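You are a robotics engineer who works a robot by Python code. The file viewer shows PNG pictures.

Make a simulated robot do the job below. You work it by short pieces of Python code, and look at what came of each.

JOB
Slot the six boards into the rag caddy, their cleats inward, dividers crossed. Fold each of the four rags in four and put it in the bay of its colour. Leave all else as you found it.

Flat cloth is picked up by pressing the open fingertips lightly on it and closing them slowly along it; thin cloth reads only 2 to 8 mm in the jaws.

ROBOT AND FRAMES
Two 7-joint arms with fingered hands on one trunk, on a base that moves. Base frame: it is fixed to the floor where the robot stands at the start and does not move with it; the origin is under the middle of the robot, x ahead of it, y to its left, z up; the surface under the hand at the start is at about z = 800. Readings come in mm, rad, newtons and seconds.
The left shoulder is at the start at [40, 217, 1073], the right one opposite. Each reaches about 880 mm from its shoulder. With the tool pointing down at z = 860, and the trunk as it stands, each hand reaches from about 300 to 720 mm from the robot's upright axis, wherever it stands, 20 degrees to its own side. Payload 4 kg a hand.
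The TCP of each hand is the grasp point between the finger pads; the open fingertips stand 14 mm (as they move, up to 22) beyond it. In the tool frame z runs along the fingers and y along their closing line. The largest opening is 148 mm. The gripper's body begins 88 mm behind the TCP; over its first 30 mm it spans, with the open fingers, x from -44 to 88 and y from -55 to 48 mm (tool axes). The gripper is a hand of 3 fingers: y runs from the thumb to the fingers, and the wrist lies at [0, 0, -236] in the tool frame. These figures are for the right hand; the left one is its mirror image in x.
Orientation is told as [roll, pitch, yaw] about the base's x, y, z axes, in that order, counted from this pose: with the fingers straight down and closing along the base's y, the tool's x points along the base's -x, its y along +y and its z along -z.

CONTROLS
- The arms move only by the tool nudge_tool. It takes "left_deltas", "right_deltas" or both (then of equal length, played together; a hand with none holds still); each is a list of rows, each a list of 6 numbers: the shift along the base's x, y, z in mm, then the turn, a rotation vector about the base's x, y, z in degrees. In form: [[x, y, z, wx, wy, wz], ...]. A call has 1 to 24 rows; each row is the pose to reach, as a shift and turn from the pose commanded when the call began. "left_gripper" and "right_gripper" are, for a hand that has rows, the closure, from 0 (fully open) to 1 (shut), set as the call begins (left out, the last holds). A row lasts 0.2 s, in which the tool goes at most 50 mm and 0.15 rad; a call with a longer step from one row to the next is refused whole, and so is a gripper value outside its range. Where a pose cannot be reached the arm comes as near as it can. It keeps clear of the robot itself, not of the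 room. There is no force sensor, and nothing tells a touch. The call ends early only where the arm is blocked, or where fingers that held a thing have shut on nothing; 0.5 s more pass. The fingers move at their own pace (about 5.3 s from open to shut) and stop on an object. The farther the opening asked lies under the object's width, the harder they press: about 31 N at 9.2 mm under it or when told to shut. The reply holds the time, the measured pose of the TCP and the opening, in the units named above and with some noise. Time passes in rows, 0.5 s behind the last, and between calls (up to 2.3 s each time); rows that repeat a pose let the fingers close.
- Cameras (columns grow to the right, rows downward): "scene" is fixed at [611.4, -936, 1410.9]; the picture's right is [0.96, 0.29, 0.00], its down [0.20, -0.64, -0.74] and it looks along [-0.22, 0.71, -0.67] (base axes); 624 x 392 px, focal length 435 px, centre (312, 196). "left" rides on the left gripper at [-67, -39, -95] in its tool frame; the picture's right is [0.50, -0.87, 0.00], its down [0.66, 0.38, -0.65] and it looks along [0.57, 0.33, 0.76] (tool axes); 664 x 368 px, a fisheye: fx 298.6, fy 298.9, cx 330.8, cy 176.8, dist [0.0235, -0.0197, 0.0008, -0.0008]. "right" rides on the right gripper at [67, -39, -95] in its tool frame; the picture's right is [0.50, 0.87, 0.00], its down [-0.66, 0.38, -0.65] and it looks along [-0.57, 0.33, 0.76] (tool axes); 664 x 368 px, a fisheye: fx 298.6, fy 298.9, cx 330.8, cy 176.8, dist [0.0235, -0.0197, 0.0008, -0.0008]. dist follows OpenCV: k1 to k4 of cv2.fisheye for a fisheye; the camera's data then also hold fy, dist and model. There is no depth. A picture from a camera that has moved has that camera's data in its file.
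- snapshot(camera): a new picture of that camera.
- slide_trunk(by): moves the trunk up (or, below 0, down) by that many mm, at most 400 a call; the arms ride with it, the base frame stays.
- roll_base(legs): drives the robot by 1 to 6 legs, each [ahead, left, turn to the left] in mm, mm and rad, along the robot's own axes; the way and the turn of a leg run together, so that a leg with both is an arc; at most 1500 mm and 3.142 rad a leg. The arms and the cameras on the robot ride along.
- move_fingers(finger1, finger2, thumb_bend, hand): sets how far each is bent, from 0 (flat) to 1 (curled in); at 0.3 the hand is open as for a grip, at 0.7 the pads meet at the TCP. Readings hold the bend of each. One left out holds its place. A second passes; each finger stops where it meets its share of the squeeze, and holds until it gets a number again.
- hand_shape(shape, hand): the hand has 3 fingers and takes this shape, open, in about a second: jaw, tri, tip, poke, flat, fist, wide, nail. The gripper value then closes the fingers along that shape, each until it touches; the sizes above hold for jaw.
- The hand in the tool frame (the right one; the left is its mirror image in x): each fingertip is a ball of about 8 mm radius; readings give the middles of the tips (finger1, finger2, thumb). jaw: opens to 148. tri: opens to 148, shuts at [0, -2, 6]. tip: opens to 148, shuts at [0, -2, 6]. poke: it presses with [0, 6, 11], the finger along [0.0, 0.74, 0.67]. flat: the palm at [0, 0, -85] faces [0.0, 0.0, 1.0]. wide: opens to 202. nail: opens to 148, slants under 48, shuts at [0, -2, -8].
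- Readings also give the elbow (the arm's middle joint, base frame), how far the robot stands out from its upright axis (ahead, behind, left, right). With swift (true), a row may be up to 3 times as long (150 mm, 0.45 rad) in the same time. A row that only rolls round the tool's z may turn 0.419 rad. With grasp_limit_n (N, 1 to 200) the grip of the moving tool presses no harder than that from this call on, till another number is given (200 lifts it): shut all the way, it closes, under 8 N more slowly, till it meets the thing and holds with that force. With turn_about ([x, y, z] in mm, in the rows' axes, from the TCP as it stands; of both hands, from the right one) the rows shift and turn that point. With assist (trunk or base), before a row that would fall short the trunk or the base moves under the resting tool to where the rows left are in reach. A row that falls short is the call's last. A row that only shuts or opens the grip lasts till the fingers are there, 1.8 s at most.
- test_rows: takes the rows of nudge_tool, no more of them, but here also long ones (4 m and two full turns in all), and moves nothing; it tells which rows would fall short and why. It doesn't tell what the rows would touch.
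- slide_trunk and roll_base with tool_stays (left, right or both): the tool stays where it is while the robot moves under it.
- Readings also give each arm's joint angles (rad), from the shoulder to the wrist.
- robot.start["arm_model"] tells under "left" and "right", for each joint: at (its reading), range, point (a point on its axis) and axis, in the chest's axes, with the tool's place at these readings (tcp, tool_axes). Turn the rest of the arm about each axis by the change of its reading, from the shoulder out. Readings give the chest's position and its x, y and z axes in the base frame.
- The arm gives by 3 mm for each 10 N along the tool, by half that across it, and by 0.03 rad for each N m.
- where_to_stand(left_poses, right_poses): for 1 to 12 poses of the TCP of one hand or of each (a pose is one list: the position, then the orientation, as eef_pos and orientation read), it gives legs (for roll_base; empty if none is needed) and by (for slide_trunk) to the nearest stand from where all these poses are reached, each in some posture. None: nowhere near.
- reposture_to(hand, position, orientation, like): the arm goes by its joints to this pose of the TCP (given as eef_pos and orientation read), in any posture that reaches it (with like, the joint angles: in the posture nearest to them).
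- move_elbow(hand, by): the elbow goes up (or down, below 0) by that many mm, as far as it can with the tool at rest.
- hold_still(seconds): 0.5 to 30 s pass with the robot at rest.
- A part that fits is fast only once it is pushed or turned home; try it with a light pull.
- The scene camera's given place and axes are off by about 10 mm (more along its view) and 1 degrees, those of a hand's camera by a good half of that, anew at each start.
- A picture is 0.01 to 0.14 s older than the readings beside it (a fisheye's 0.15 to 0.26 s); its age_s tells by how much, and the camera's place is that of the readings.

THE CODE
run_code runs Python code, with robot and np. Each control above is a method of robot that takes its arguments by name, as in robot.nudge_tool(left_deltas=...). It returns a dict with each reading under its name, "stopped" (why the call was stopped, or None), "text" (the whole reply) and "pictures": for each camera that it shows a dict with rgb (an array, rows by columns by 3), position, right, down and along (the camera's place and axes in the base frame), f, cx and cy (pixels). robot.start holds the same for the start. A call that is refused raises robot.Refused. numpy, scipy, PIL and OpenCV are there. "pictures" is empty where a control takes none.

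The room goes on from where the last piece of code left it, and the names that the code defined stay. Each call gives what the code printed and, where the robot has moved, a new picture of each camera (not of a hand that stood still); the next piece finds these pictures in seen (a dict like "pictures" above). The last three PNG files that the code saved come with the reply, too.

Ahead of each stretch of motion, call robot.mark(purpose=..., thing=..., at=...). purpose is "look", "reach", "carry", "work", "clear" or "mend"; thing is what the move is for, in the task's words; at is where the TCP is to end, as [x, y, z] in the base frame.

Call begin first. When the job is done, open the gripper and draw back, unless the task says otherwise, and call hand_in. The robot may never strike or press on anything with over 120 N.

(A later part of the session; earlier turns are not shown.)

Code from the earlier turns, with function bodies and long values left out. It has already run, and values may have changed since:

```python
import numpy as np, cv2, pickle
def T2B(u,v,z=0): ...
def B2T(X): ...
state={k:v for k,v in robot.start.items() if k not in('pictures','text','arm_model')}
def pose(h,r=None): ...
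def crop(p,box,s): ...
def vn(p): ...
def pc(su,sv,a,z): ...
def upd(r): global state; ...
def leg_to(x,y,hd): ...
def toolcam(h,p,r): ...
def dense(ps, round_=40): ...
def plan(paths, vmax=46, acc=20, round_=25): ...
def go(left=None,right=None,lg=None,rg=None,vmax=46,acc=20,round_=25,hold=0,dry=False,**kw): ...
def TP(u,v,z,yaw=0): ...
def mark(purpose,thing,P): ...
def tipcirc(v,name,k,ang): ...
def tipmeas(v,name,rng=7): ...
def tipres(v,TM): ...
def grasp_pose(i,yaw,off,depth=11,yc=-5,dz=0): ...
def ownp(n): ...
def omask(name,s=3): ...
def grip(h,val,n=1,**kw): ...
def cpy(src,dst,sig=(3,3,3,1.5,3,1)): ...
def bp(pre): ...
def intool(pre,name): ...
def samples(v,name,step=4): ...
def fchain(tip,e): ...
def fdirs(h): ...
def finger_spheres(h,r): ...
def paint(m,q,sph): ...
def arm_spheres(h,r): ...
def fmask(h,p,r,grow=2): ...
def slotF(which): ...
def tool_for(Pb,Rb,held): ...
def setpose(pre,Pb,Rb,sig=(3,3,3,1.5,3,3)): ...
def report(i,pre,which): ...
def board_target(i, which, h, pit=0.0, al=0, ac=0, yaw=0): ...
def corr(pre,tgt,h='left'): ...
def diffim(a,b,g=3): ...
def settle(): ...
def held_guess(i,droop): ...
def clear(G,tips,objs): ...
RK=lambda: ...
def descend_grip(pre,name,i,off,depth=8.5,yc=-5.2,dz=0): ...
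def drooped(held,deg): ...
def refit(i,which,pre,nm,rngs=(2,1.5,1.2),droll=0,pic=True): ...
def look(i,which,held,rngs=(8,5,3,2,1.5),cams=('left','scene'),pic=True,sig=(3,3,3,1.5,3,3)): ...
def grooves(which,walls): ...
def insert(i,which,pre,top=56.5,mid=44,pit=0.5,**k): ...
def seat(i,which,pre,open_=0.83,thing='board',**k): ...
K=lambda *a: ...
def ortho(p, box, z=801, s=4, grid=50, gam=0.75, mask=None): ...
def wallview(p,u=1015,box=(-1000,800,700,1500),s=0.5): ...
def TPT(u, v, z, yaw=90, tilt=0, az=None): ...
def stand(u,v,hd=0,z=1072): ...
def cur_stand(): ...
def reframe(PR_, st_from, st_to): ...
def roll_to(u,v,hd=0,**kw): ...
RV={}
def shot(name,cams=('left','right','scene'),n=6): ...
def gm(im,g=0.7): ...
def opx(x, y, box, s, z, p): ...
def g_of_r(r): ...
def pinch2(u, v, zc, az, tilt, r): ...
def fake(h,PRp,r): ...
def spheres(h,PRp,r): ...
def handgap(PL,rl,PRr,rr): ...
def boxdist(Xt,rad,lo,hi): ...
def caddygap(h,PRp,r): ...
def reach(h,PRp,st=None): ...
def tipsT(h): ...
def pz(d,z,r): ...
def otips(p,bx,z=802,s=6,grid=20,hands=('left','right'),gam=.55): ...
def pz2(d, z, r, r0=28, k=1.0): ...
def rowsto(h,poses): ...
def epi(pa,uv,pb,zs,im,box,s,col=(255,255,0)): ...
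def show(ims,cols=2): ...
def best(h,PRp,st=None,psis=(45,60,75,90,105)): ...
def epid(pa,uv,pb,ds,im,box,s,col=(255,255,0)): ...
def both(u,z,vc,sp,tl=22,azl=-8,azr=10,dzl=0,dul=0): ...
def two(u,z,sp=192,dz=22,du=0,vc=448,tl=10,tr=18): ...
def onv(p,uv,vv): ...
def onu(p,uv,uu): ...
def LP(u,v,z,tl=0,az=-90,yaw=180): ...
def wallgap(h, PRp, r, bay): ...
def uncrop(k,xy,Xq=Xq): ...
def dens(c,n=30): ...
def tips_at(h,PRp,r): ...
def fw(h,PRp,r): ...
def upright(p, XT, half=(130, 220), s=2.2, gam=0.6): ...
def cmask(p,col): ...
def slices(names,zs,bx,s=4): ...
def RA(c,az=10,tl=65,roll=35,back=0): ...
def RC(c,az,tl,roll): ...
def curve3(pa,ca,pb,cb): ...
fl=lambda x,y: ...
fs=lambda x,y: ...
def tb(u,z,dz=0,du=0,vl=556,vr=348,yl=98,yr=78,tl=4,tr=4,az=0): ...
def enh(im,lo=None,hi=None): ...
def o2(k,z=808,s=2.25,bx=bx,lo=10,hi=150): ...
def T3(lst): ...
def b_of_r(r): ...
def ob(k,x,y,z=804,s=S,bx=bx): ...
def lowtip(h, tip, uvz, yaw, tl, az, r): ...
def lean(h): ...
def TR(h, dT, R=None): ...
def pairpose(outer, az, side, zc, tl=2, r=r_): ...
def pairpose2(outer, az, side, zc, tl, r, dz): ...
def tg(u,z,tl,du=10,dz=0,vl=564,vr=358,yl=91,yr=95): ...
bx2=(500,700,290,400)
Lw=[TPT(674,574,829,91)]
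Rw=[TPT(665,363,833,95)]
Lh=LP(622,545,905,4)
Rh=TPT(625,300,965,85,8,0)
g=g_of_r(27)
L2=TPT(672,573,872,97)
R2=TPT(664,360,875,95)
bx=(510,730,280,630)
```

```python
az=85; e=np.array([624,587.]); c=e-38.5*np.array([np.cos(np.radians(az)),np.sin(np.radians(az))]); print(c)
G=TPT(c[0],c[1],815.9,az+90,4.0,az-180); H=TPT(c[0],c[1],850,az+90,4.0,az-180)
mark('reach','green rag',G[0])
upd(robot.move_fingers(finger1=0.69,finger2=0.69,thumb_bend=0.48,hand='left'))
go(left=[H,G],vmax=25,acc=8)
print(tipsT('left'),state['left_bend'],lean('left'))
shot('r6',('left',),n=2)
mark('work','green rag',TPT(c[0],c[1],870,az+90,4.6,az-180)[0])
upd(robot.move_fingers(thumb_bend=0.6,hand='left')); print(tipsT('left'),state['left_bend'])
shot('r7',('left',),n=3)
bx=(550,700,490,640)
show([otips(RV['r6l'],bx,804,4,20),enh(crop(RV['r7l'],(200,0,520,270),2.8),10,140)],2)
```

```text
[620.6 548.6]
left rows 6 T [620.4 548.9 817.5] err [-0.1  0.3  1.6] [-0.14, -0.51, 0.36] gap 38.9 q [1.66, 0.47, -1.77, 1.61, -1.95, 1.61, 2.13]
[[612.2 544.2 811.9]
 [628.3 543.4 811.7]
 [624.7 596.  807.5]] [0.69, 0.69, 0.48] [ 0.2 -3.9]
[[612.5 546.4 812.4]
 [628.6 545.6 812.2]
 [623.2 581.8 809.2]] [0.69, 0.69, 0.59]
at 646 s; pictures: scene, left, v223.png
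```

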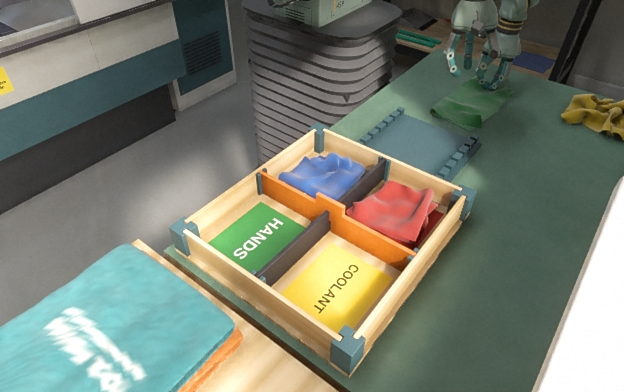

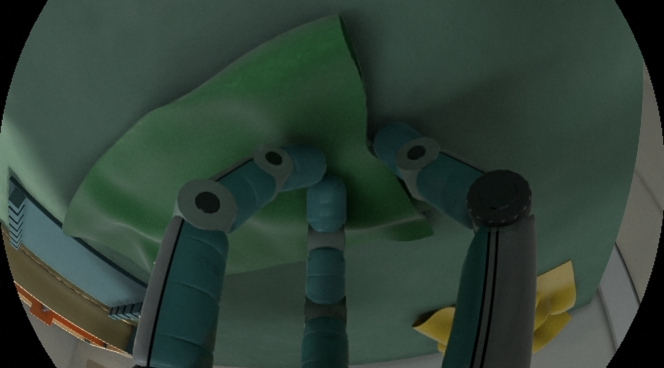

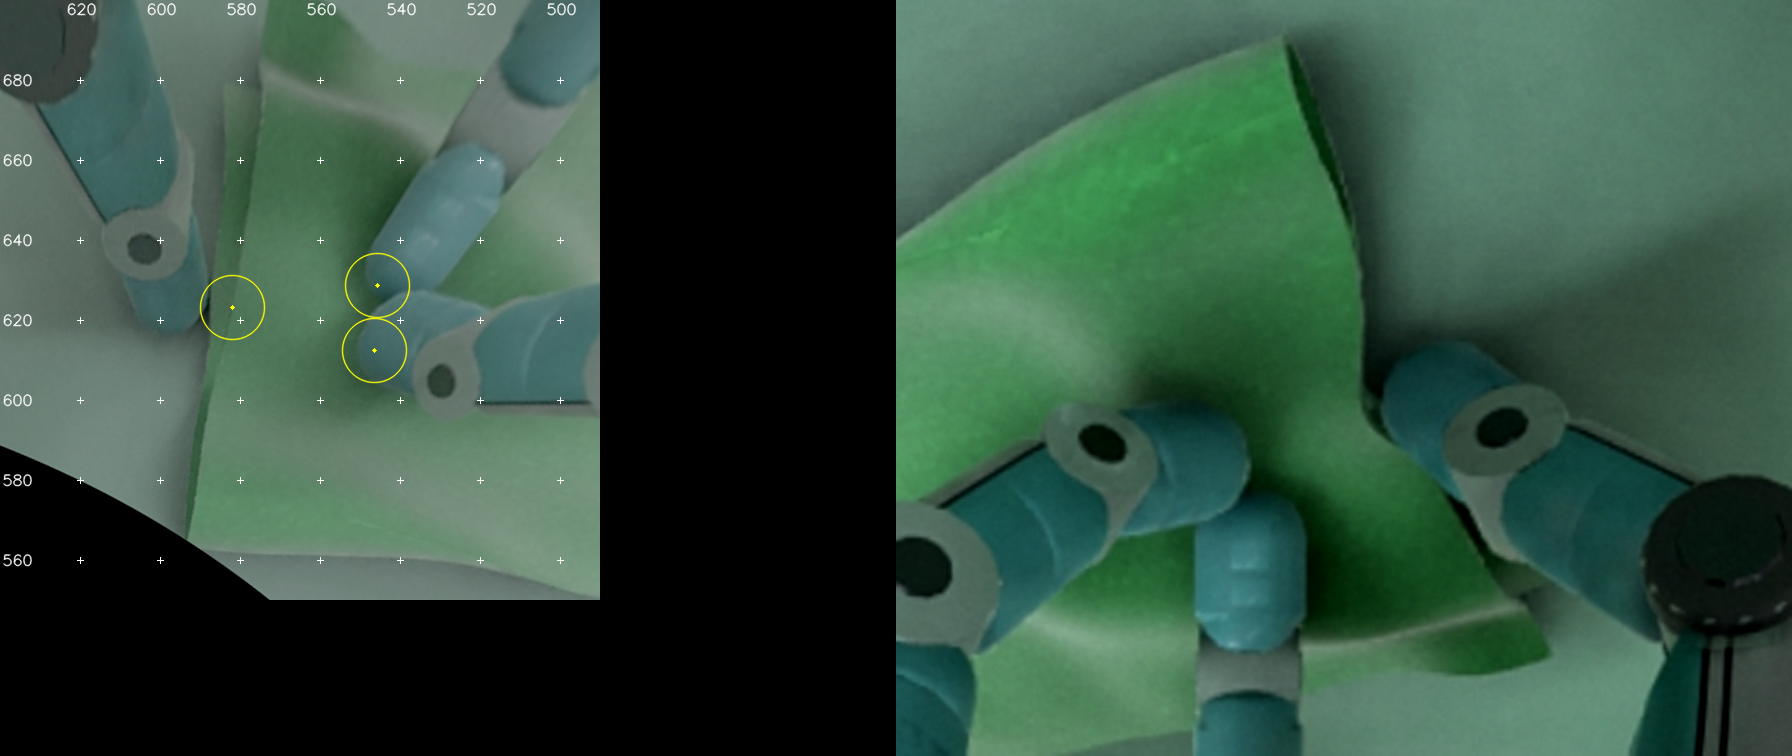

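```python
upd(robot.move_fingers(finger1=0.72,finger2=0.72,thumb_bend=0.72,hand='left')); print(tipsT('left'),state['left_bend'],state['left_finger_gap'])
if state['left_bend'][2]<0.675:
    upd(robot.move_fingers(thumb_bend=0.72,hand='left')); print(tipsT('left'),state['left_bend'],state['left_finger_gap'])
shot('r8',('left',),2)
go(left=[TPT(c[0],c[1]-6,870,az+90,4,az-180)],vmax=20,acc=8)
print(tipsT('left'),state['left_bend'],state['left_finger_gap'])
shot('r9',n=4)
show([enh(crop(RV[k],(200,10,520,270),2.8),10,140) for k in('r8l','r9l')]+[enh(crop(RV['r9r'],(180,120,400,300),4),10,140),enh(crop(RV['r9s'],(420,40,540,140),7),20,200)],2)
```

```text
[[615.  547.4 813.4]
 [627.4 546.1 813.7]
 [623.2 563.9 808.9]] [0.71, 0.71, 0.7] 4.1
left rows 5 T [619.2 540.5 866.8] err [-2.1 -1.5 -3.2] [-0.39, 0.4, -0.56] gap 1.0 q [1.75, 0.45, -1.74, 1.59, -1.89, 1.69, 2.07]
[[613.1 534.6 862.2]
 [624.6 534.9 861.7]
 [620.  547.8 856.9]] [0.7, 0.71, 0.7] 1.0
at 649 s; pictures: scene, left, v224.png
```

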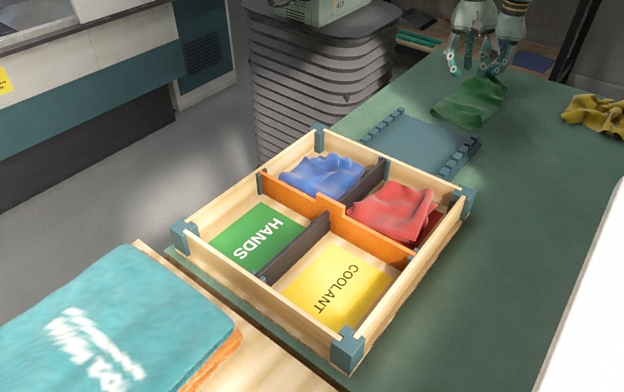

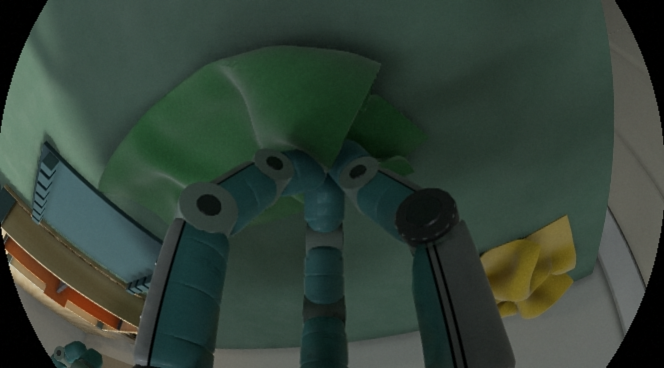

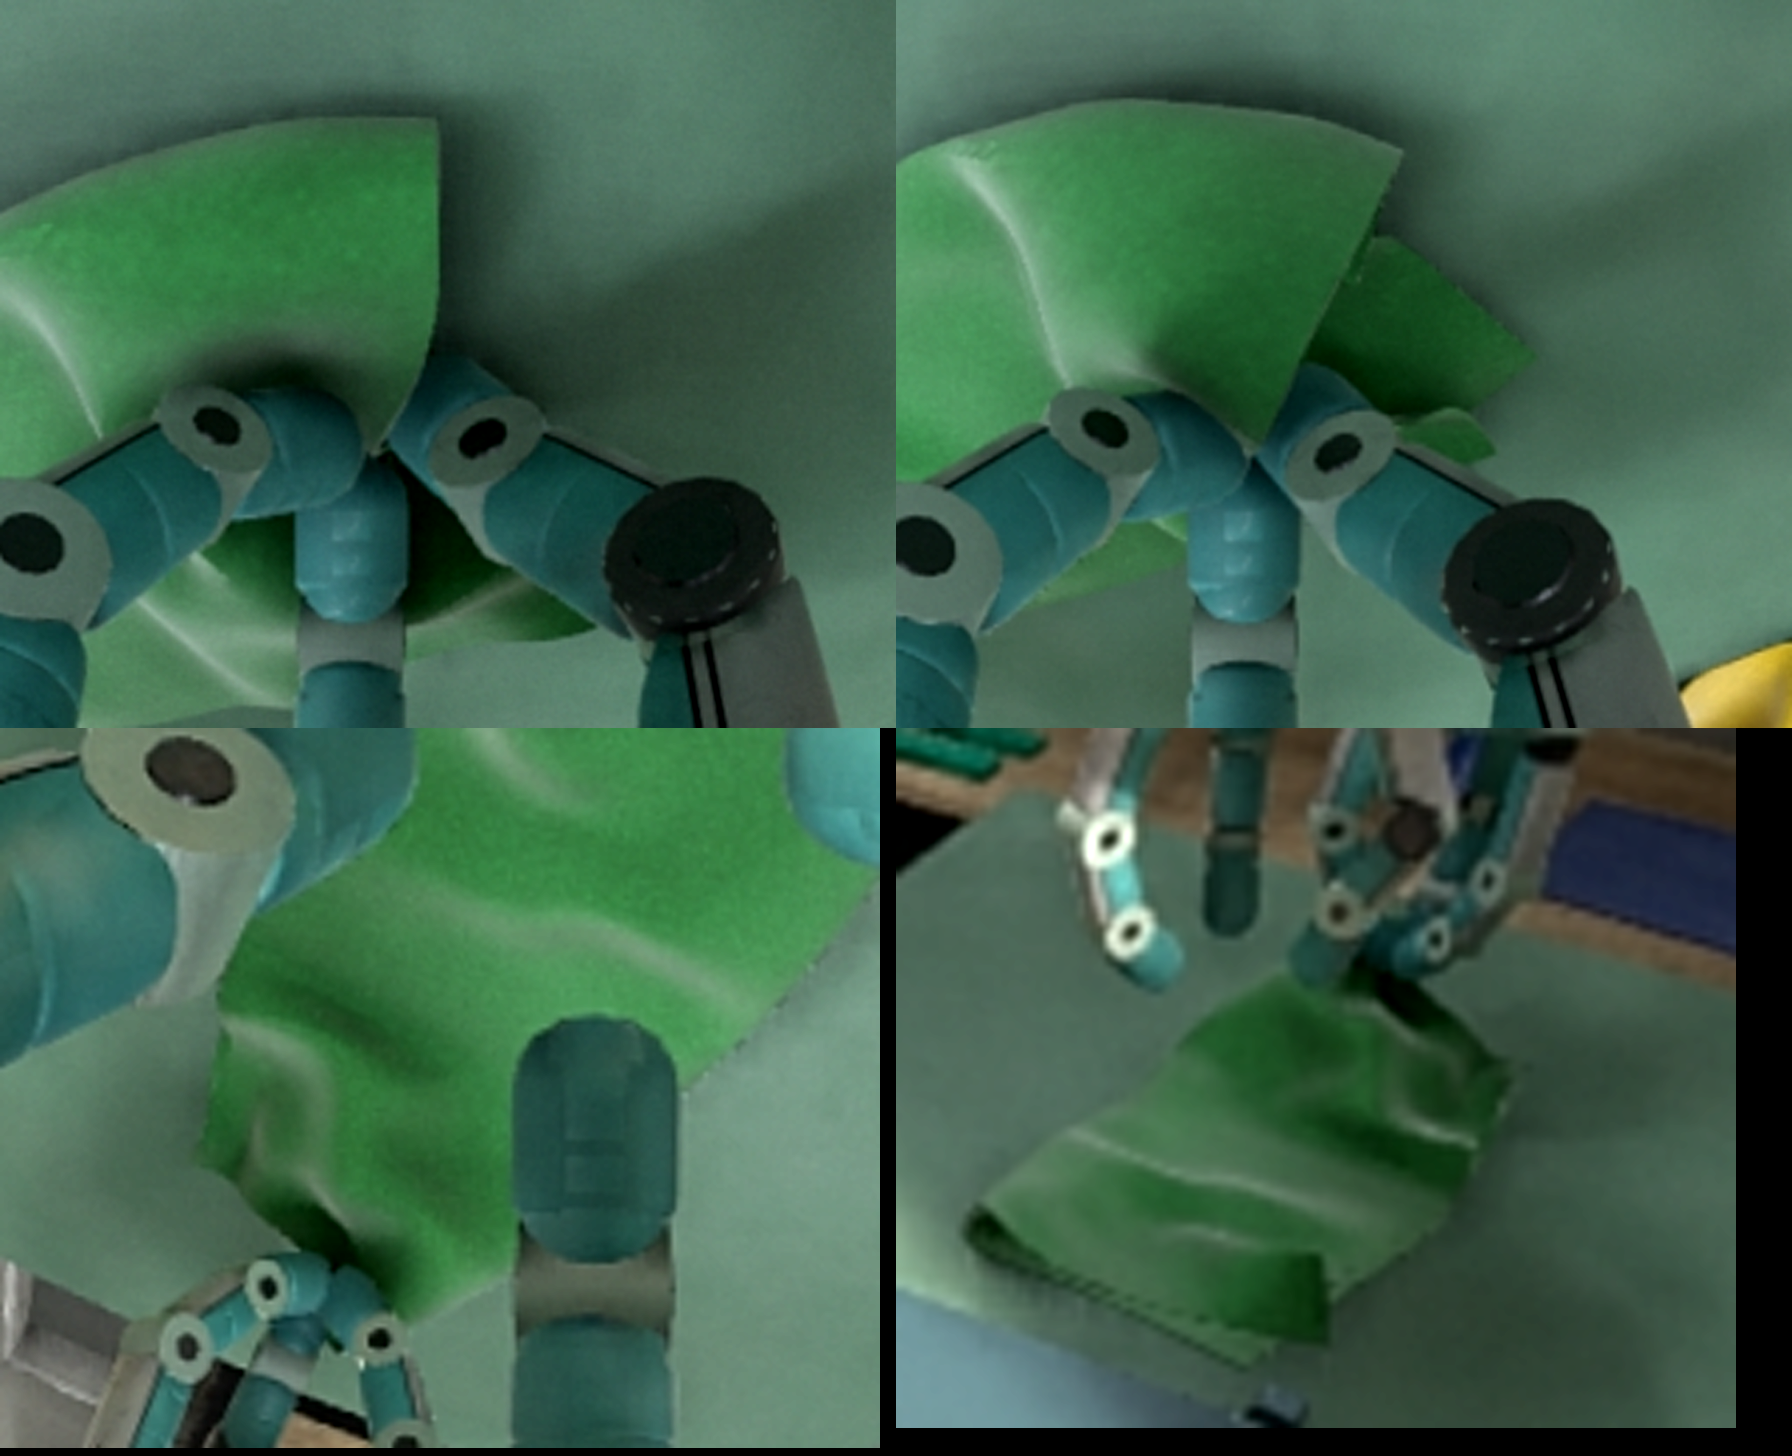

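```python
B=TPT(621,553,821.5,175,4,-95)
mark('mend','green rag',B[0])
go(left=[TPT(620.5,552,842,175,4,-95),B],vmax=18,acc=7)
upd(robot.move_fingers(finger1=0.69,finger2=0.69,thumb_bend=0.47,hand='left')); print(tipsT('left'),state['left_bend'])
if state['left_bend'][2]>0.49: settle(); print(state['left_bend'])
shot('s0',n=4)
show([otips(RV['s0l'],bx,804,4.5,20),enh(crop(RV['s0l'],(200,0,520,270),2.8),10,140),enh(crop(RV['s0s'],(420,40,540,140),7),20,200)],2)
```

```text
left rows 5 T [621.5 552.9 823. ] err [ 0.4 -0.3  1.5] [0.27, 0.05, -0.04] gap 0.7 q [1.68, 0.47, -1.77, 1.59, -1.94, 1.63, 2.1]
[[612.3 548.2 816.7]
 [628.2 547.5 816.3]
 [625.  602.7 812.6]] [0.69, 0.69, 0.47]
at 651 s; pictures: scene, left, v225.png
```

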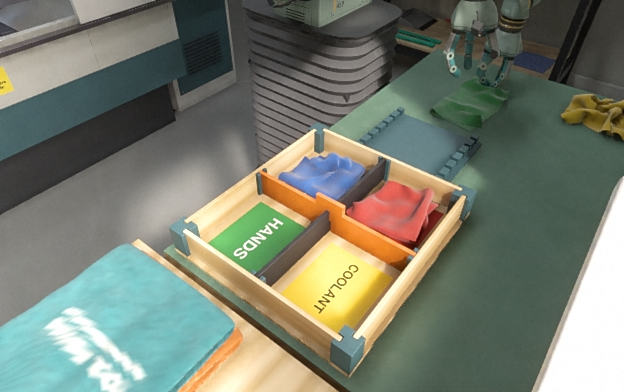

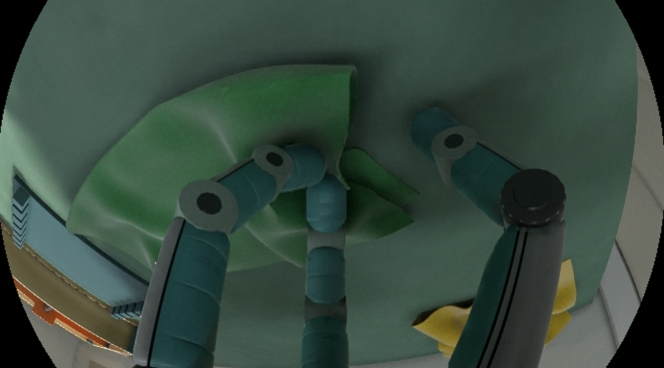

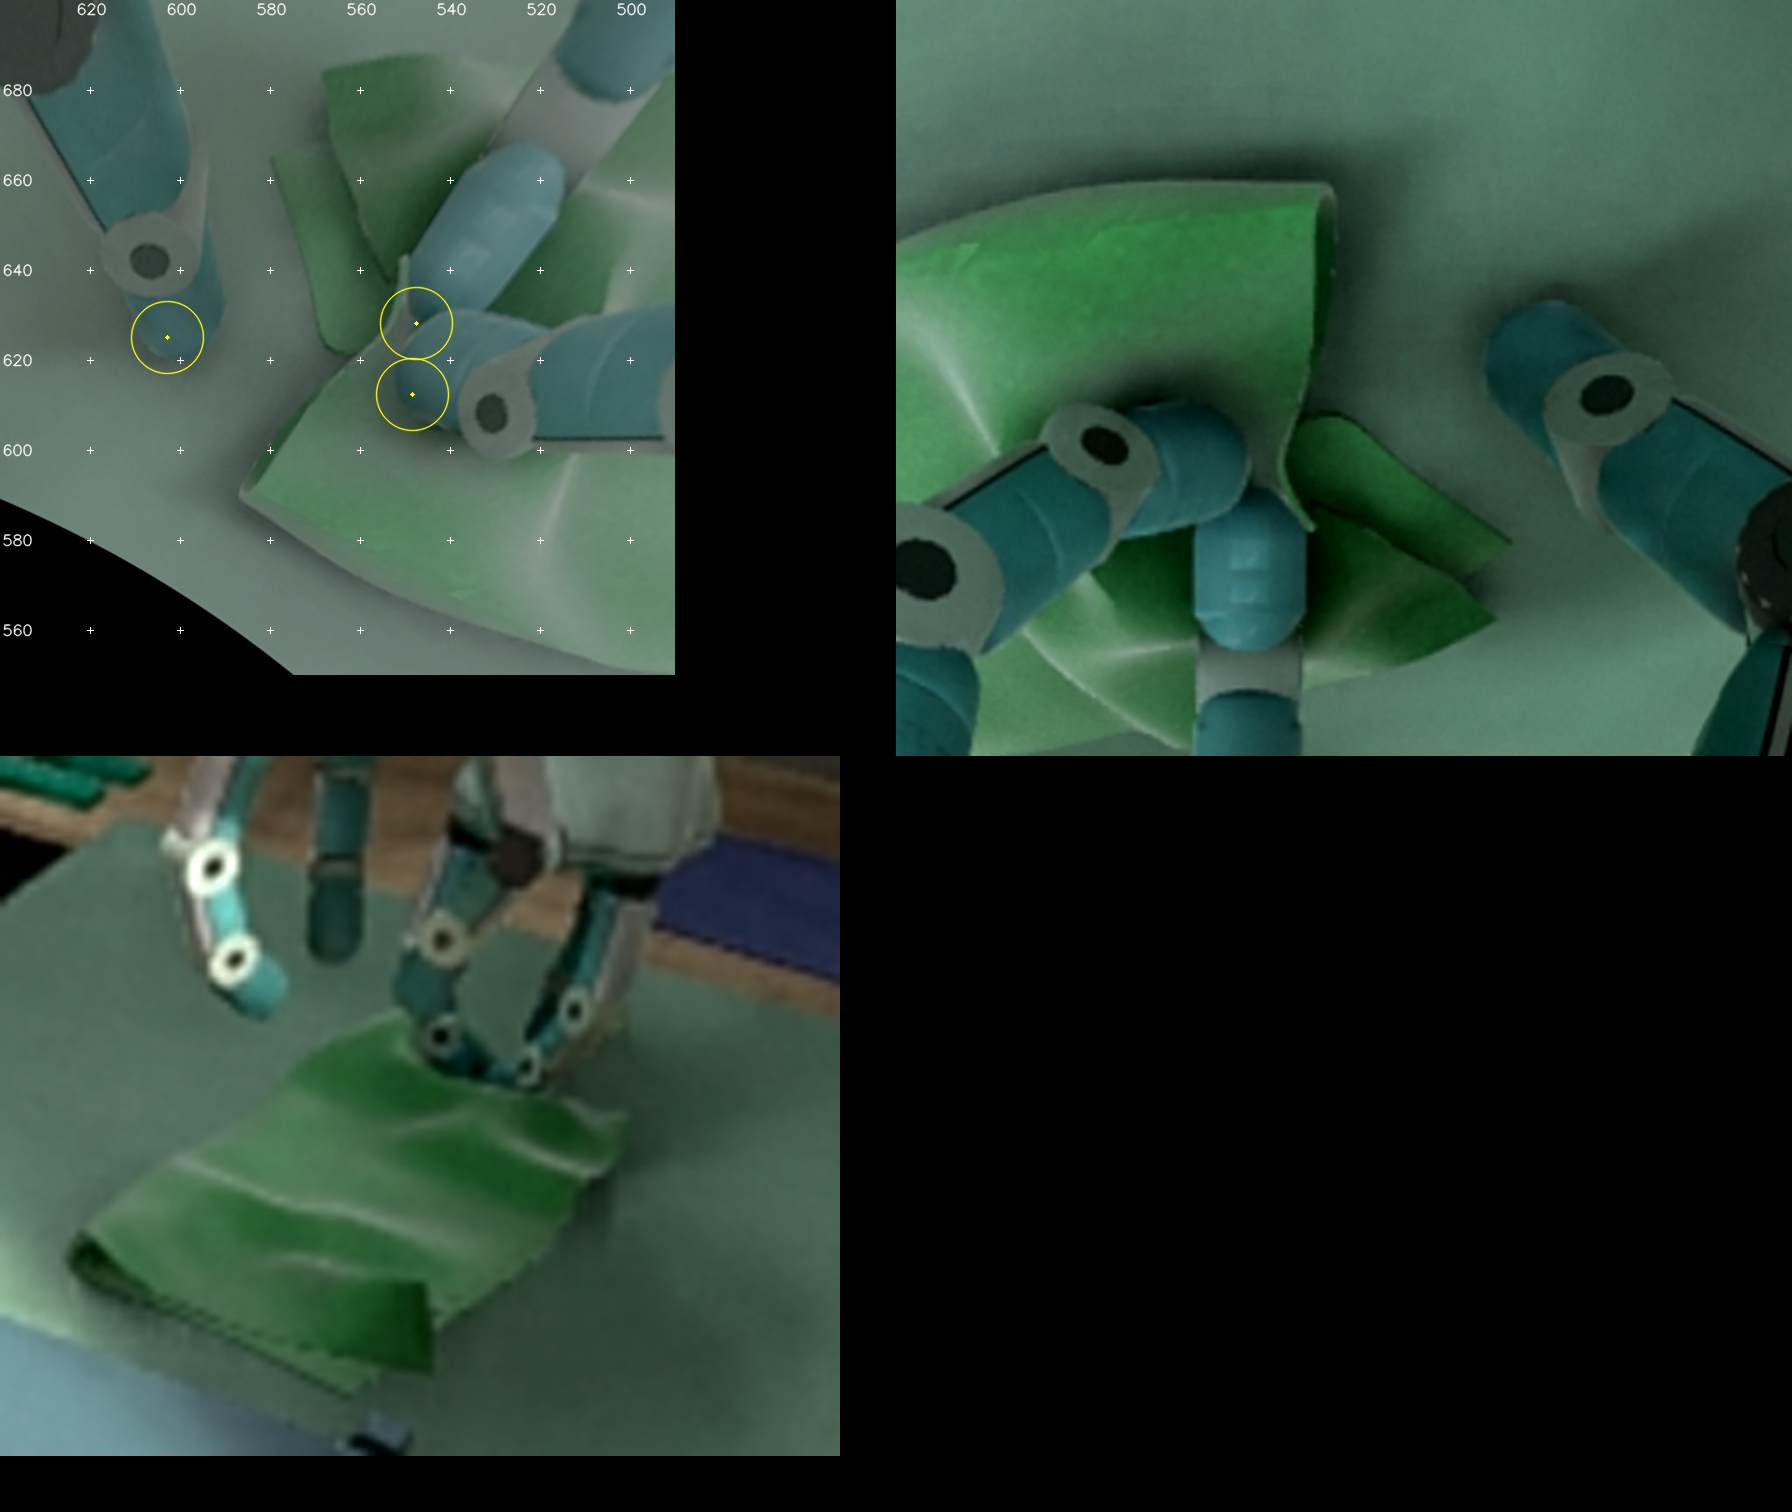

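```python
go(left=[TPT(622,556,838,176,4,-94),TPT(624,540,862,178,4,-92)],vmax=16,acc=7,round_=8)
settle(); shot('s1',n=6)
bx=(550,700,470,620)
show([otips(RV['s1l'],bx,804,4.5,20),enh(crop(RV['s1l'],(200,0,520,270),2.8),10,140),otips(RV['s1r'],bx,804,4.5,20),enh(crop(RV['s1s'],(420,40,540,140),7),20,200)],2)
```

```text
left rows 5 T [624.4 539.7 862.2] err [ 0.3 -0.4  0.2] [0.16, 0.11, 0.22] gap 40.8 q [1.74, 0.44, -1.74, 1.57, -1.9, 1.7, 2.13]
at 653 s; pictures: scene, left, v226.png
```

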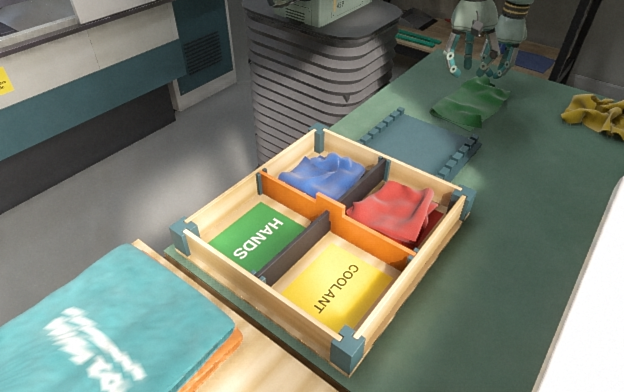

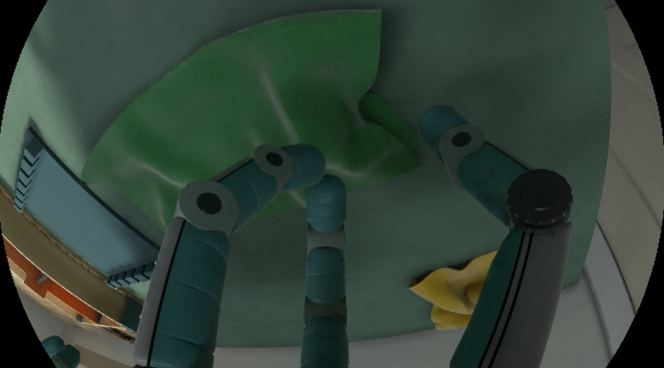

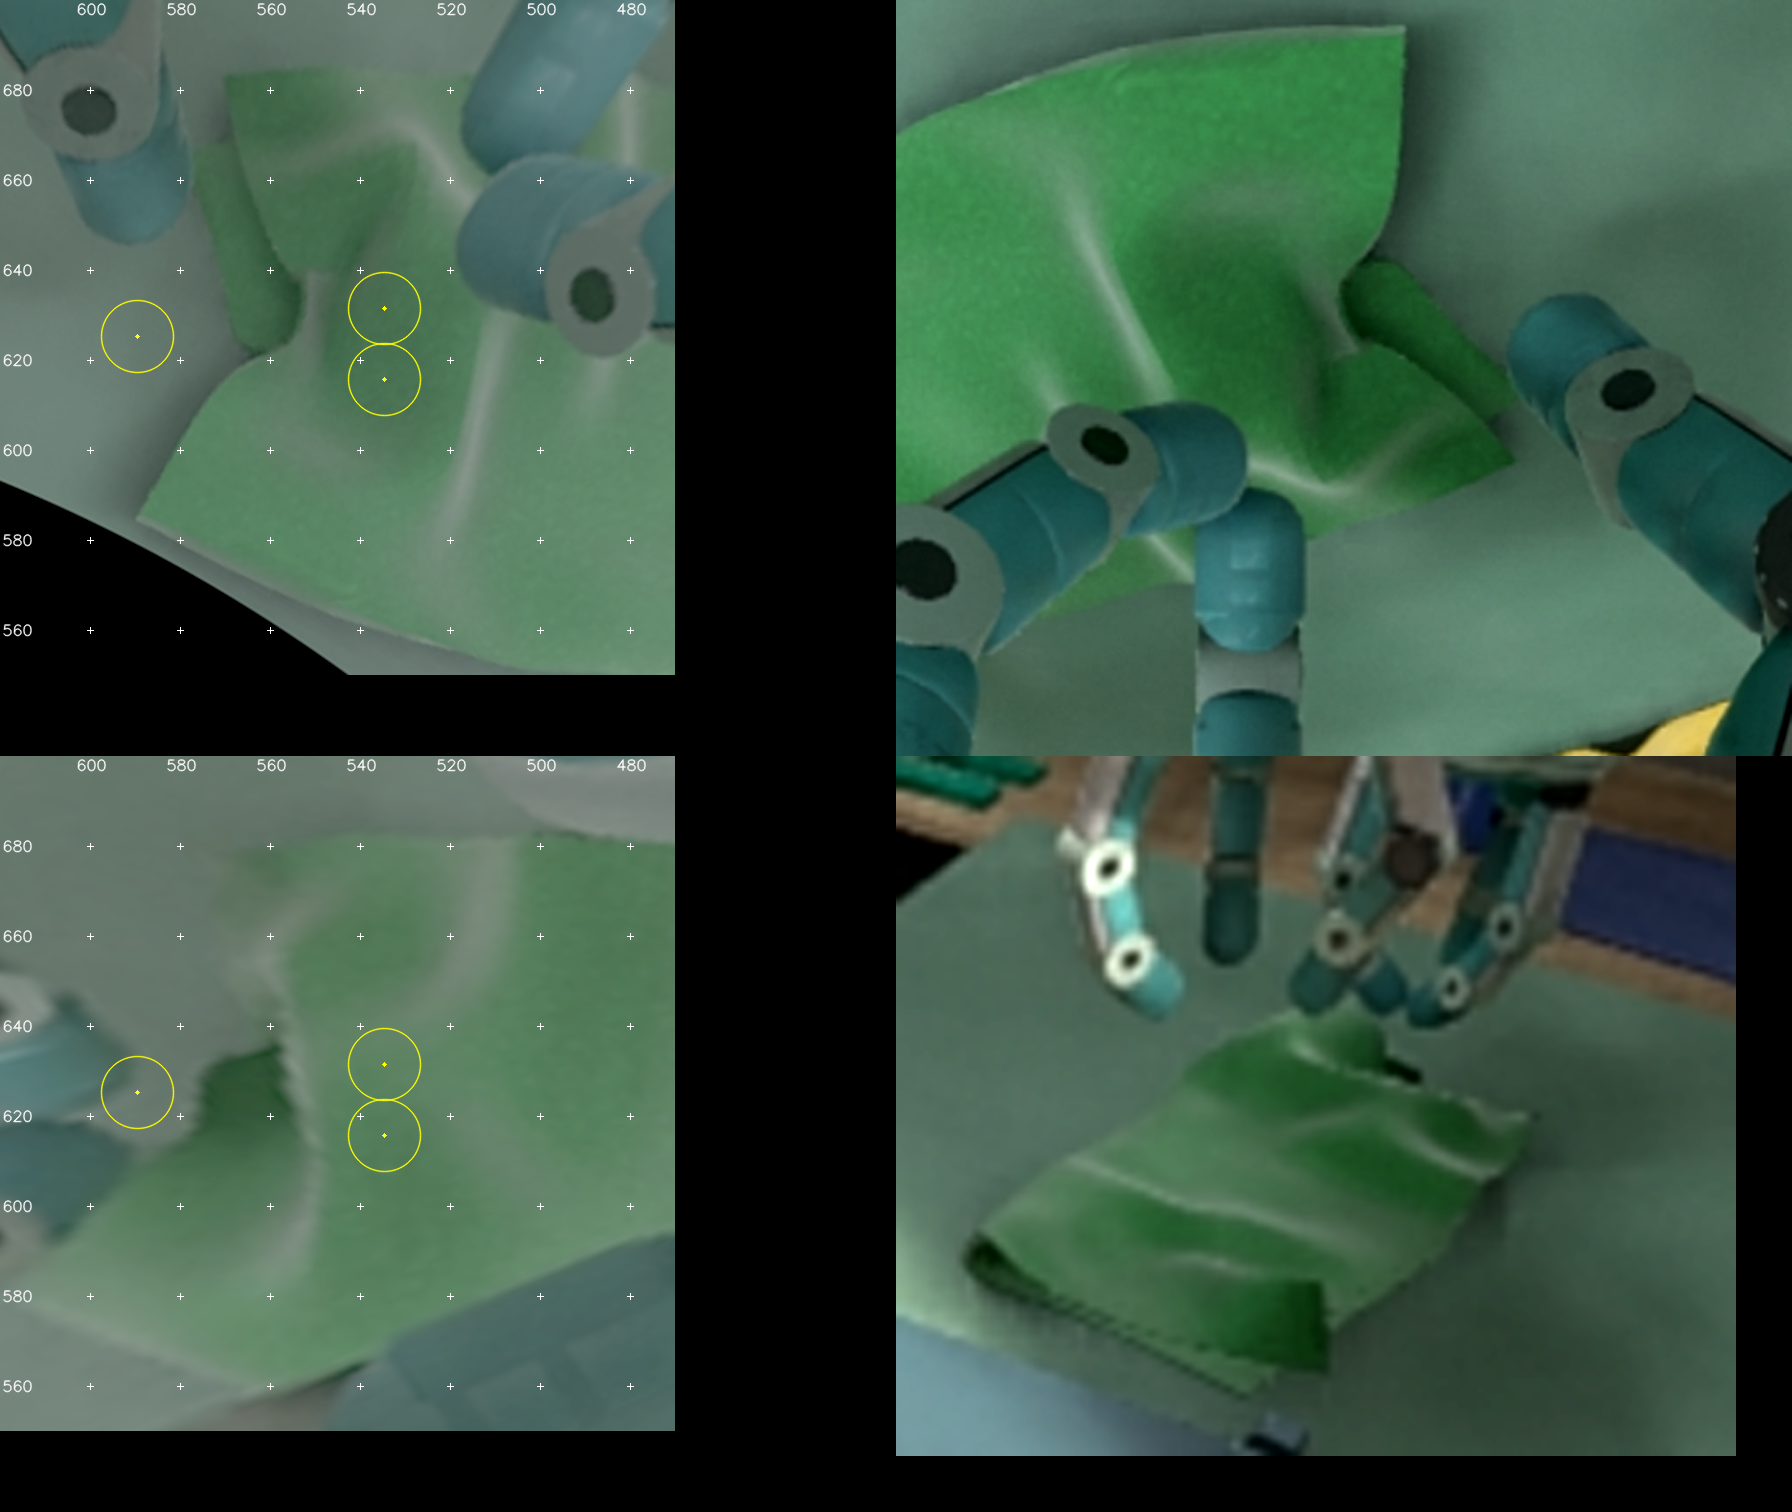

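```python
az=-96; e=np.array([608,323.]); ua=np.array([np.cos(np.radians(az)),np.sin(np.radians(az))]); c=e-40*ua; print(c)
H=TPT(c[0],c[1],862,az+90,3.5,az+180); Lh=TPT(640,575,950,110,6,0)
mark('mend','green rag',T2B(c[0],c[1],816))
t=go(left=[Lh],right=[H],dry=True); print(handgap(Lh,30,H,50))
if 'every row' in t:
    upd(robot.move_fingers(finger1=0.69,finger2=0.69,thumb_bend=0.47,hand='right'))
    go(left=[Lh],right=[H],vmax=35,acc=12)
    settle(); shot('s2',n=6)
    bx=(530,700,280,430)
    print(state['right_fingertips'])
    show([otips(RV['s2r'],bx,804,4.5,20),enh(crop(RV['s2r'],(140,0,480,270),2.8),10,140)],2)
```

```text
[612.2 362.8]
13 rows; every row is in reach
left fingertips at the last pose, as now bent (base frame): [[805.0, 299.0, 943.0], [805.0, 283.0, 944.0], [860.0, 290.0, 949.0]]
right fingertips at the last pose, as now bent (base frame): [[690.0, 130.0, 857.0], [731.0, 107.0, 856.0], [692.0, 82.0, 854.0]]
108.9256377280928
left rows 17 T [640.  575.  950.2] err [0.  0.  0.2] [-0.35, 0.15, 0.25] gap 40.8 q [1.98, 0.47, -1.84, 1.58, -1.83, 1.72, 0.88]
right rows 17 T [612.4 362.9 861.8] err [ 0.2  0.  -0.2] [0.14, 0.51, 0.13] gap 40.8 q [1.74, 0.42, -1.73, 1.61, -1.92, 1.7, 2.32]
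[[9.7, 5.1, 5.9], [-8.3, 5.4, 5.9], [0.2, -50.8, 5.9]]
scaled 0.998
at 659 s; pictures: scene, right, left, v227.png
```

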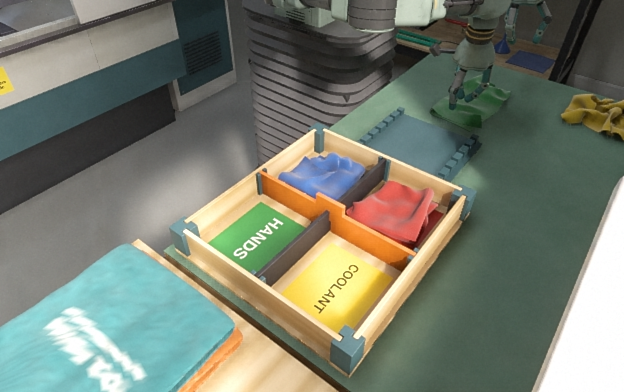

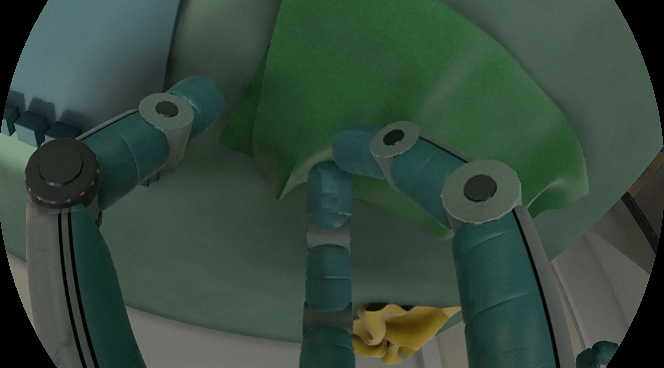

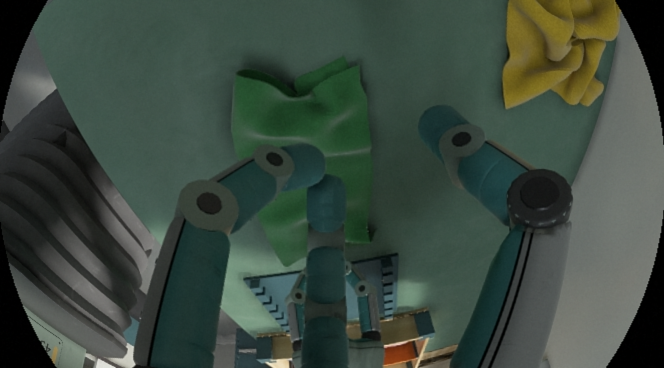

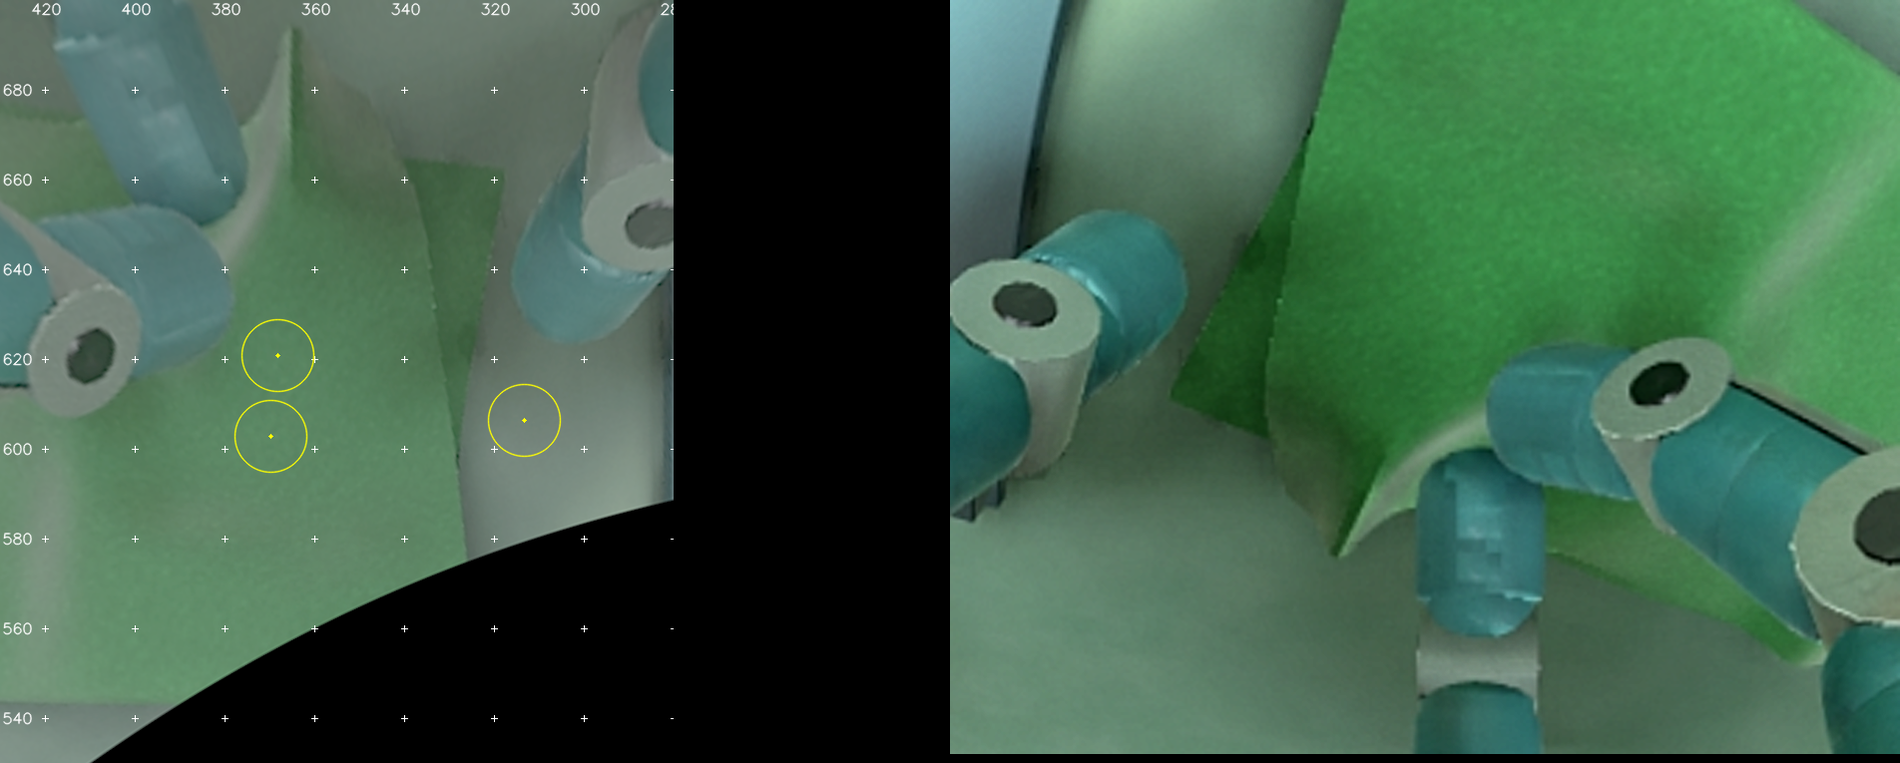

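```python
import inspect
print(tipsT('right'))
```

```text
[[602.9 369.7 856.1]
 [620.8 368.1 856. ]
 [606.4 313.2 852.7]]
at 659 s; pictures: none, as the robot has not moved
```

```python
shot('t0')
bx=(530,720,270,620)
print(state['right_fingertips'], pose('right')[0], B2T(pose('right')[0]))
show([otips(RV['t0r'],(540,700,280,430),z=803,s=5,grid=20,hands=('right',)), gm(RV['t0r']['rgb'],.6), gm(RV['t0l']['rgb'],.6), gm(RV['t0s']['rgb'],.8)],2)
```

```text
[[9.7, 5.1, 5.9], [-8.3, 5.4, 5.9], [0.2, -50.8, 5.9]] [703.8 105.7 861.6] [612.  363.3 861.6]
at 659 s; pictures: v228.png
```

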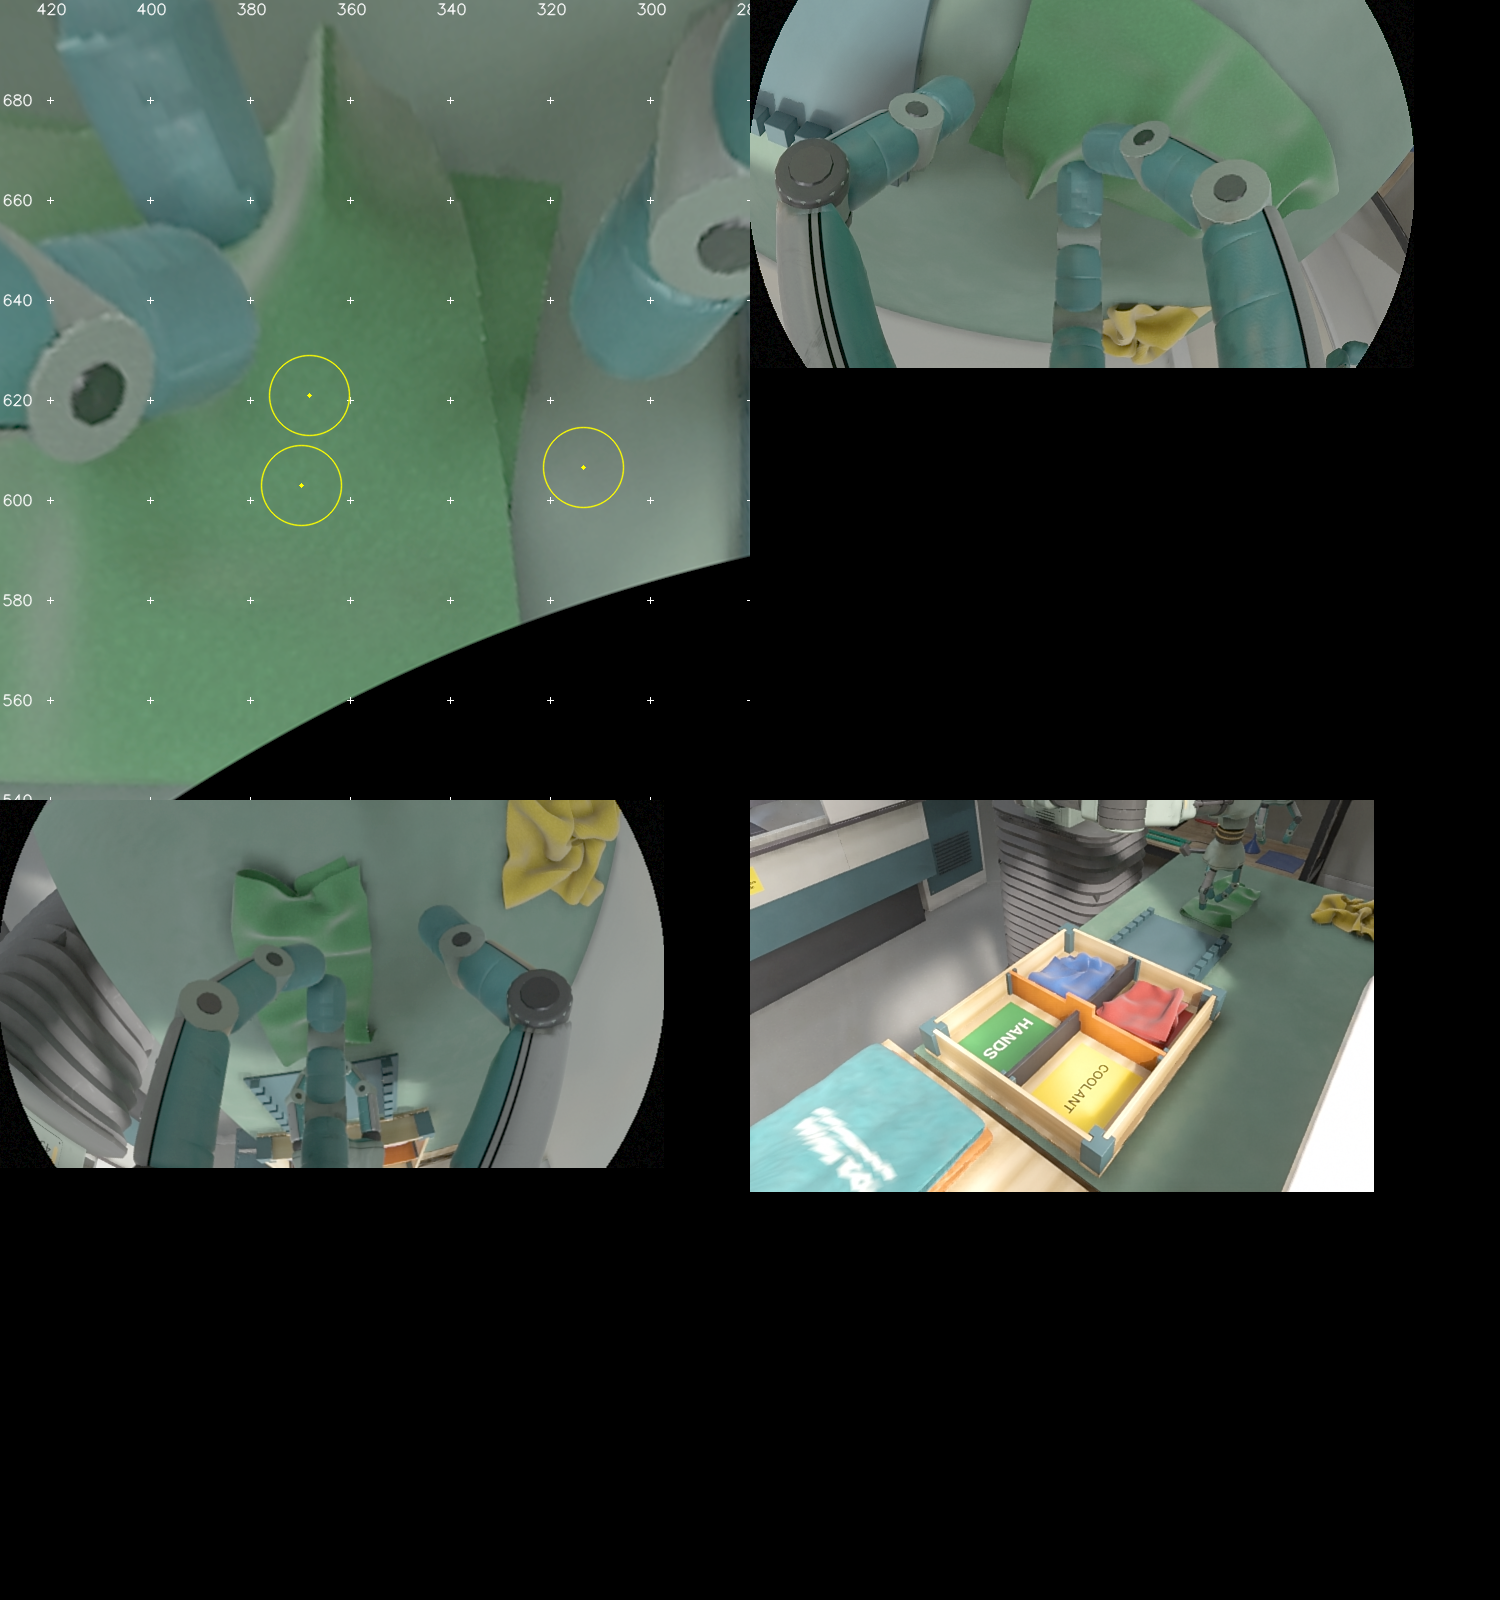

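```python
Pg=TPT(612.2,362.8,814.6,-6,3.5,84)
mark('reach','green rag',Pg[0])
go(right=[Pg],vmax=22,acc=10,hold=1)
print(tipsT('right'), state['right_fingertips'], lean('right'))
shot('t1',('right','left'))
show([gm(RV['t1r']['rgb'],.6), gm(RV['t1l']['rgb'],.6)],2)
```

```text
right rows 5 T [612.5 362.7 816.6] err [ 0.3 -0.2  2. ] [-0.47, -0.01, 0.13] gap 41.0 q [1.66, 0.42, -1.75, 1.62, -1.98, 1.63, 2.37]
[[603.5 369.1 810.9]
 [621.4 367.5 811. ]
 [607.2 312.6 808. ]] [[9.7, 5.1, 5.9], [-8.3, 5.4, 5.9], [0.2, -50.8, 5.9]] [0.5 3. ]
at 660 s; pictures: scene, right, v229.png
```

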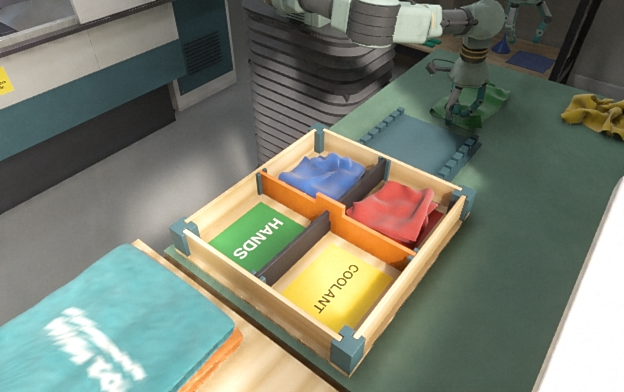

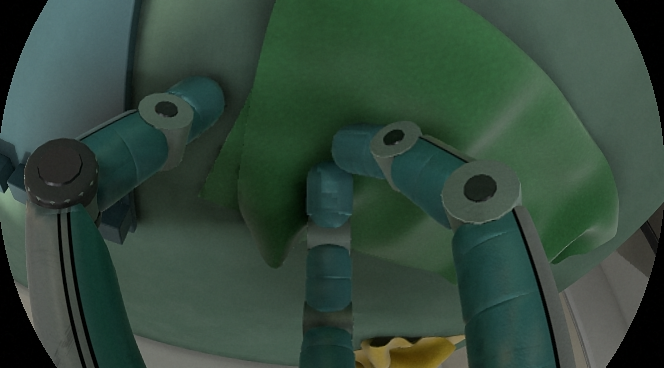

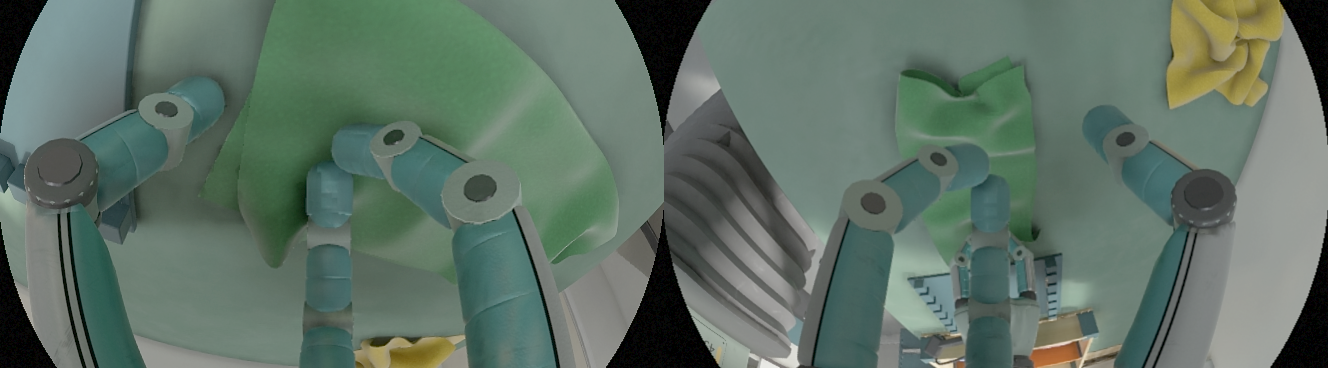

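```python
mark('work','green rag',pose('right')[0])
upd(robot.move_fingers(thumb_bend=0.6,hand='right'))
print(tipsT('right'), state['right_fingertips'], lean('right'))
shot('t2',('right',))
show([crop(RV['t1r'],(120,30,440,300),3), crop(RV['t2r'],(120,30,440,300),3)],2)
```

```text
[[603.4 366.8 812.4]
 [621.3 365.2 812.5]
 [609.1 325.6 808.7]] [[9.7, 5.1, 5.9], [-8.3, 5.4, 5.9], [-0.2, -35.4, 7.6]] [0.6 2.9]
scaled 0.99
at 661 s; pictures: scene, right, v230.png
```

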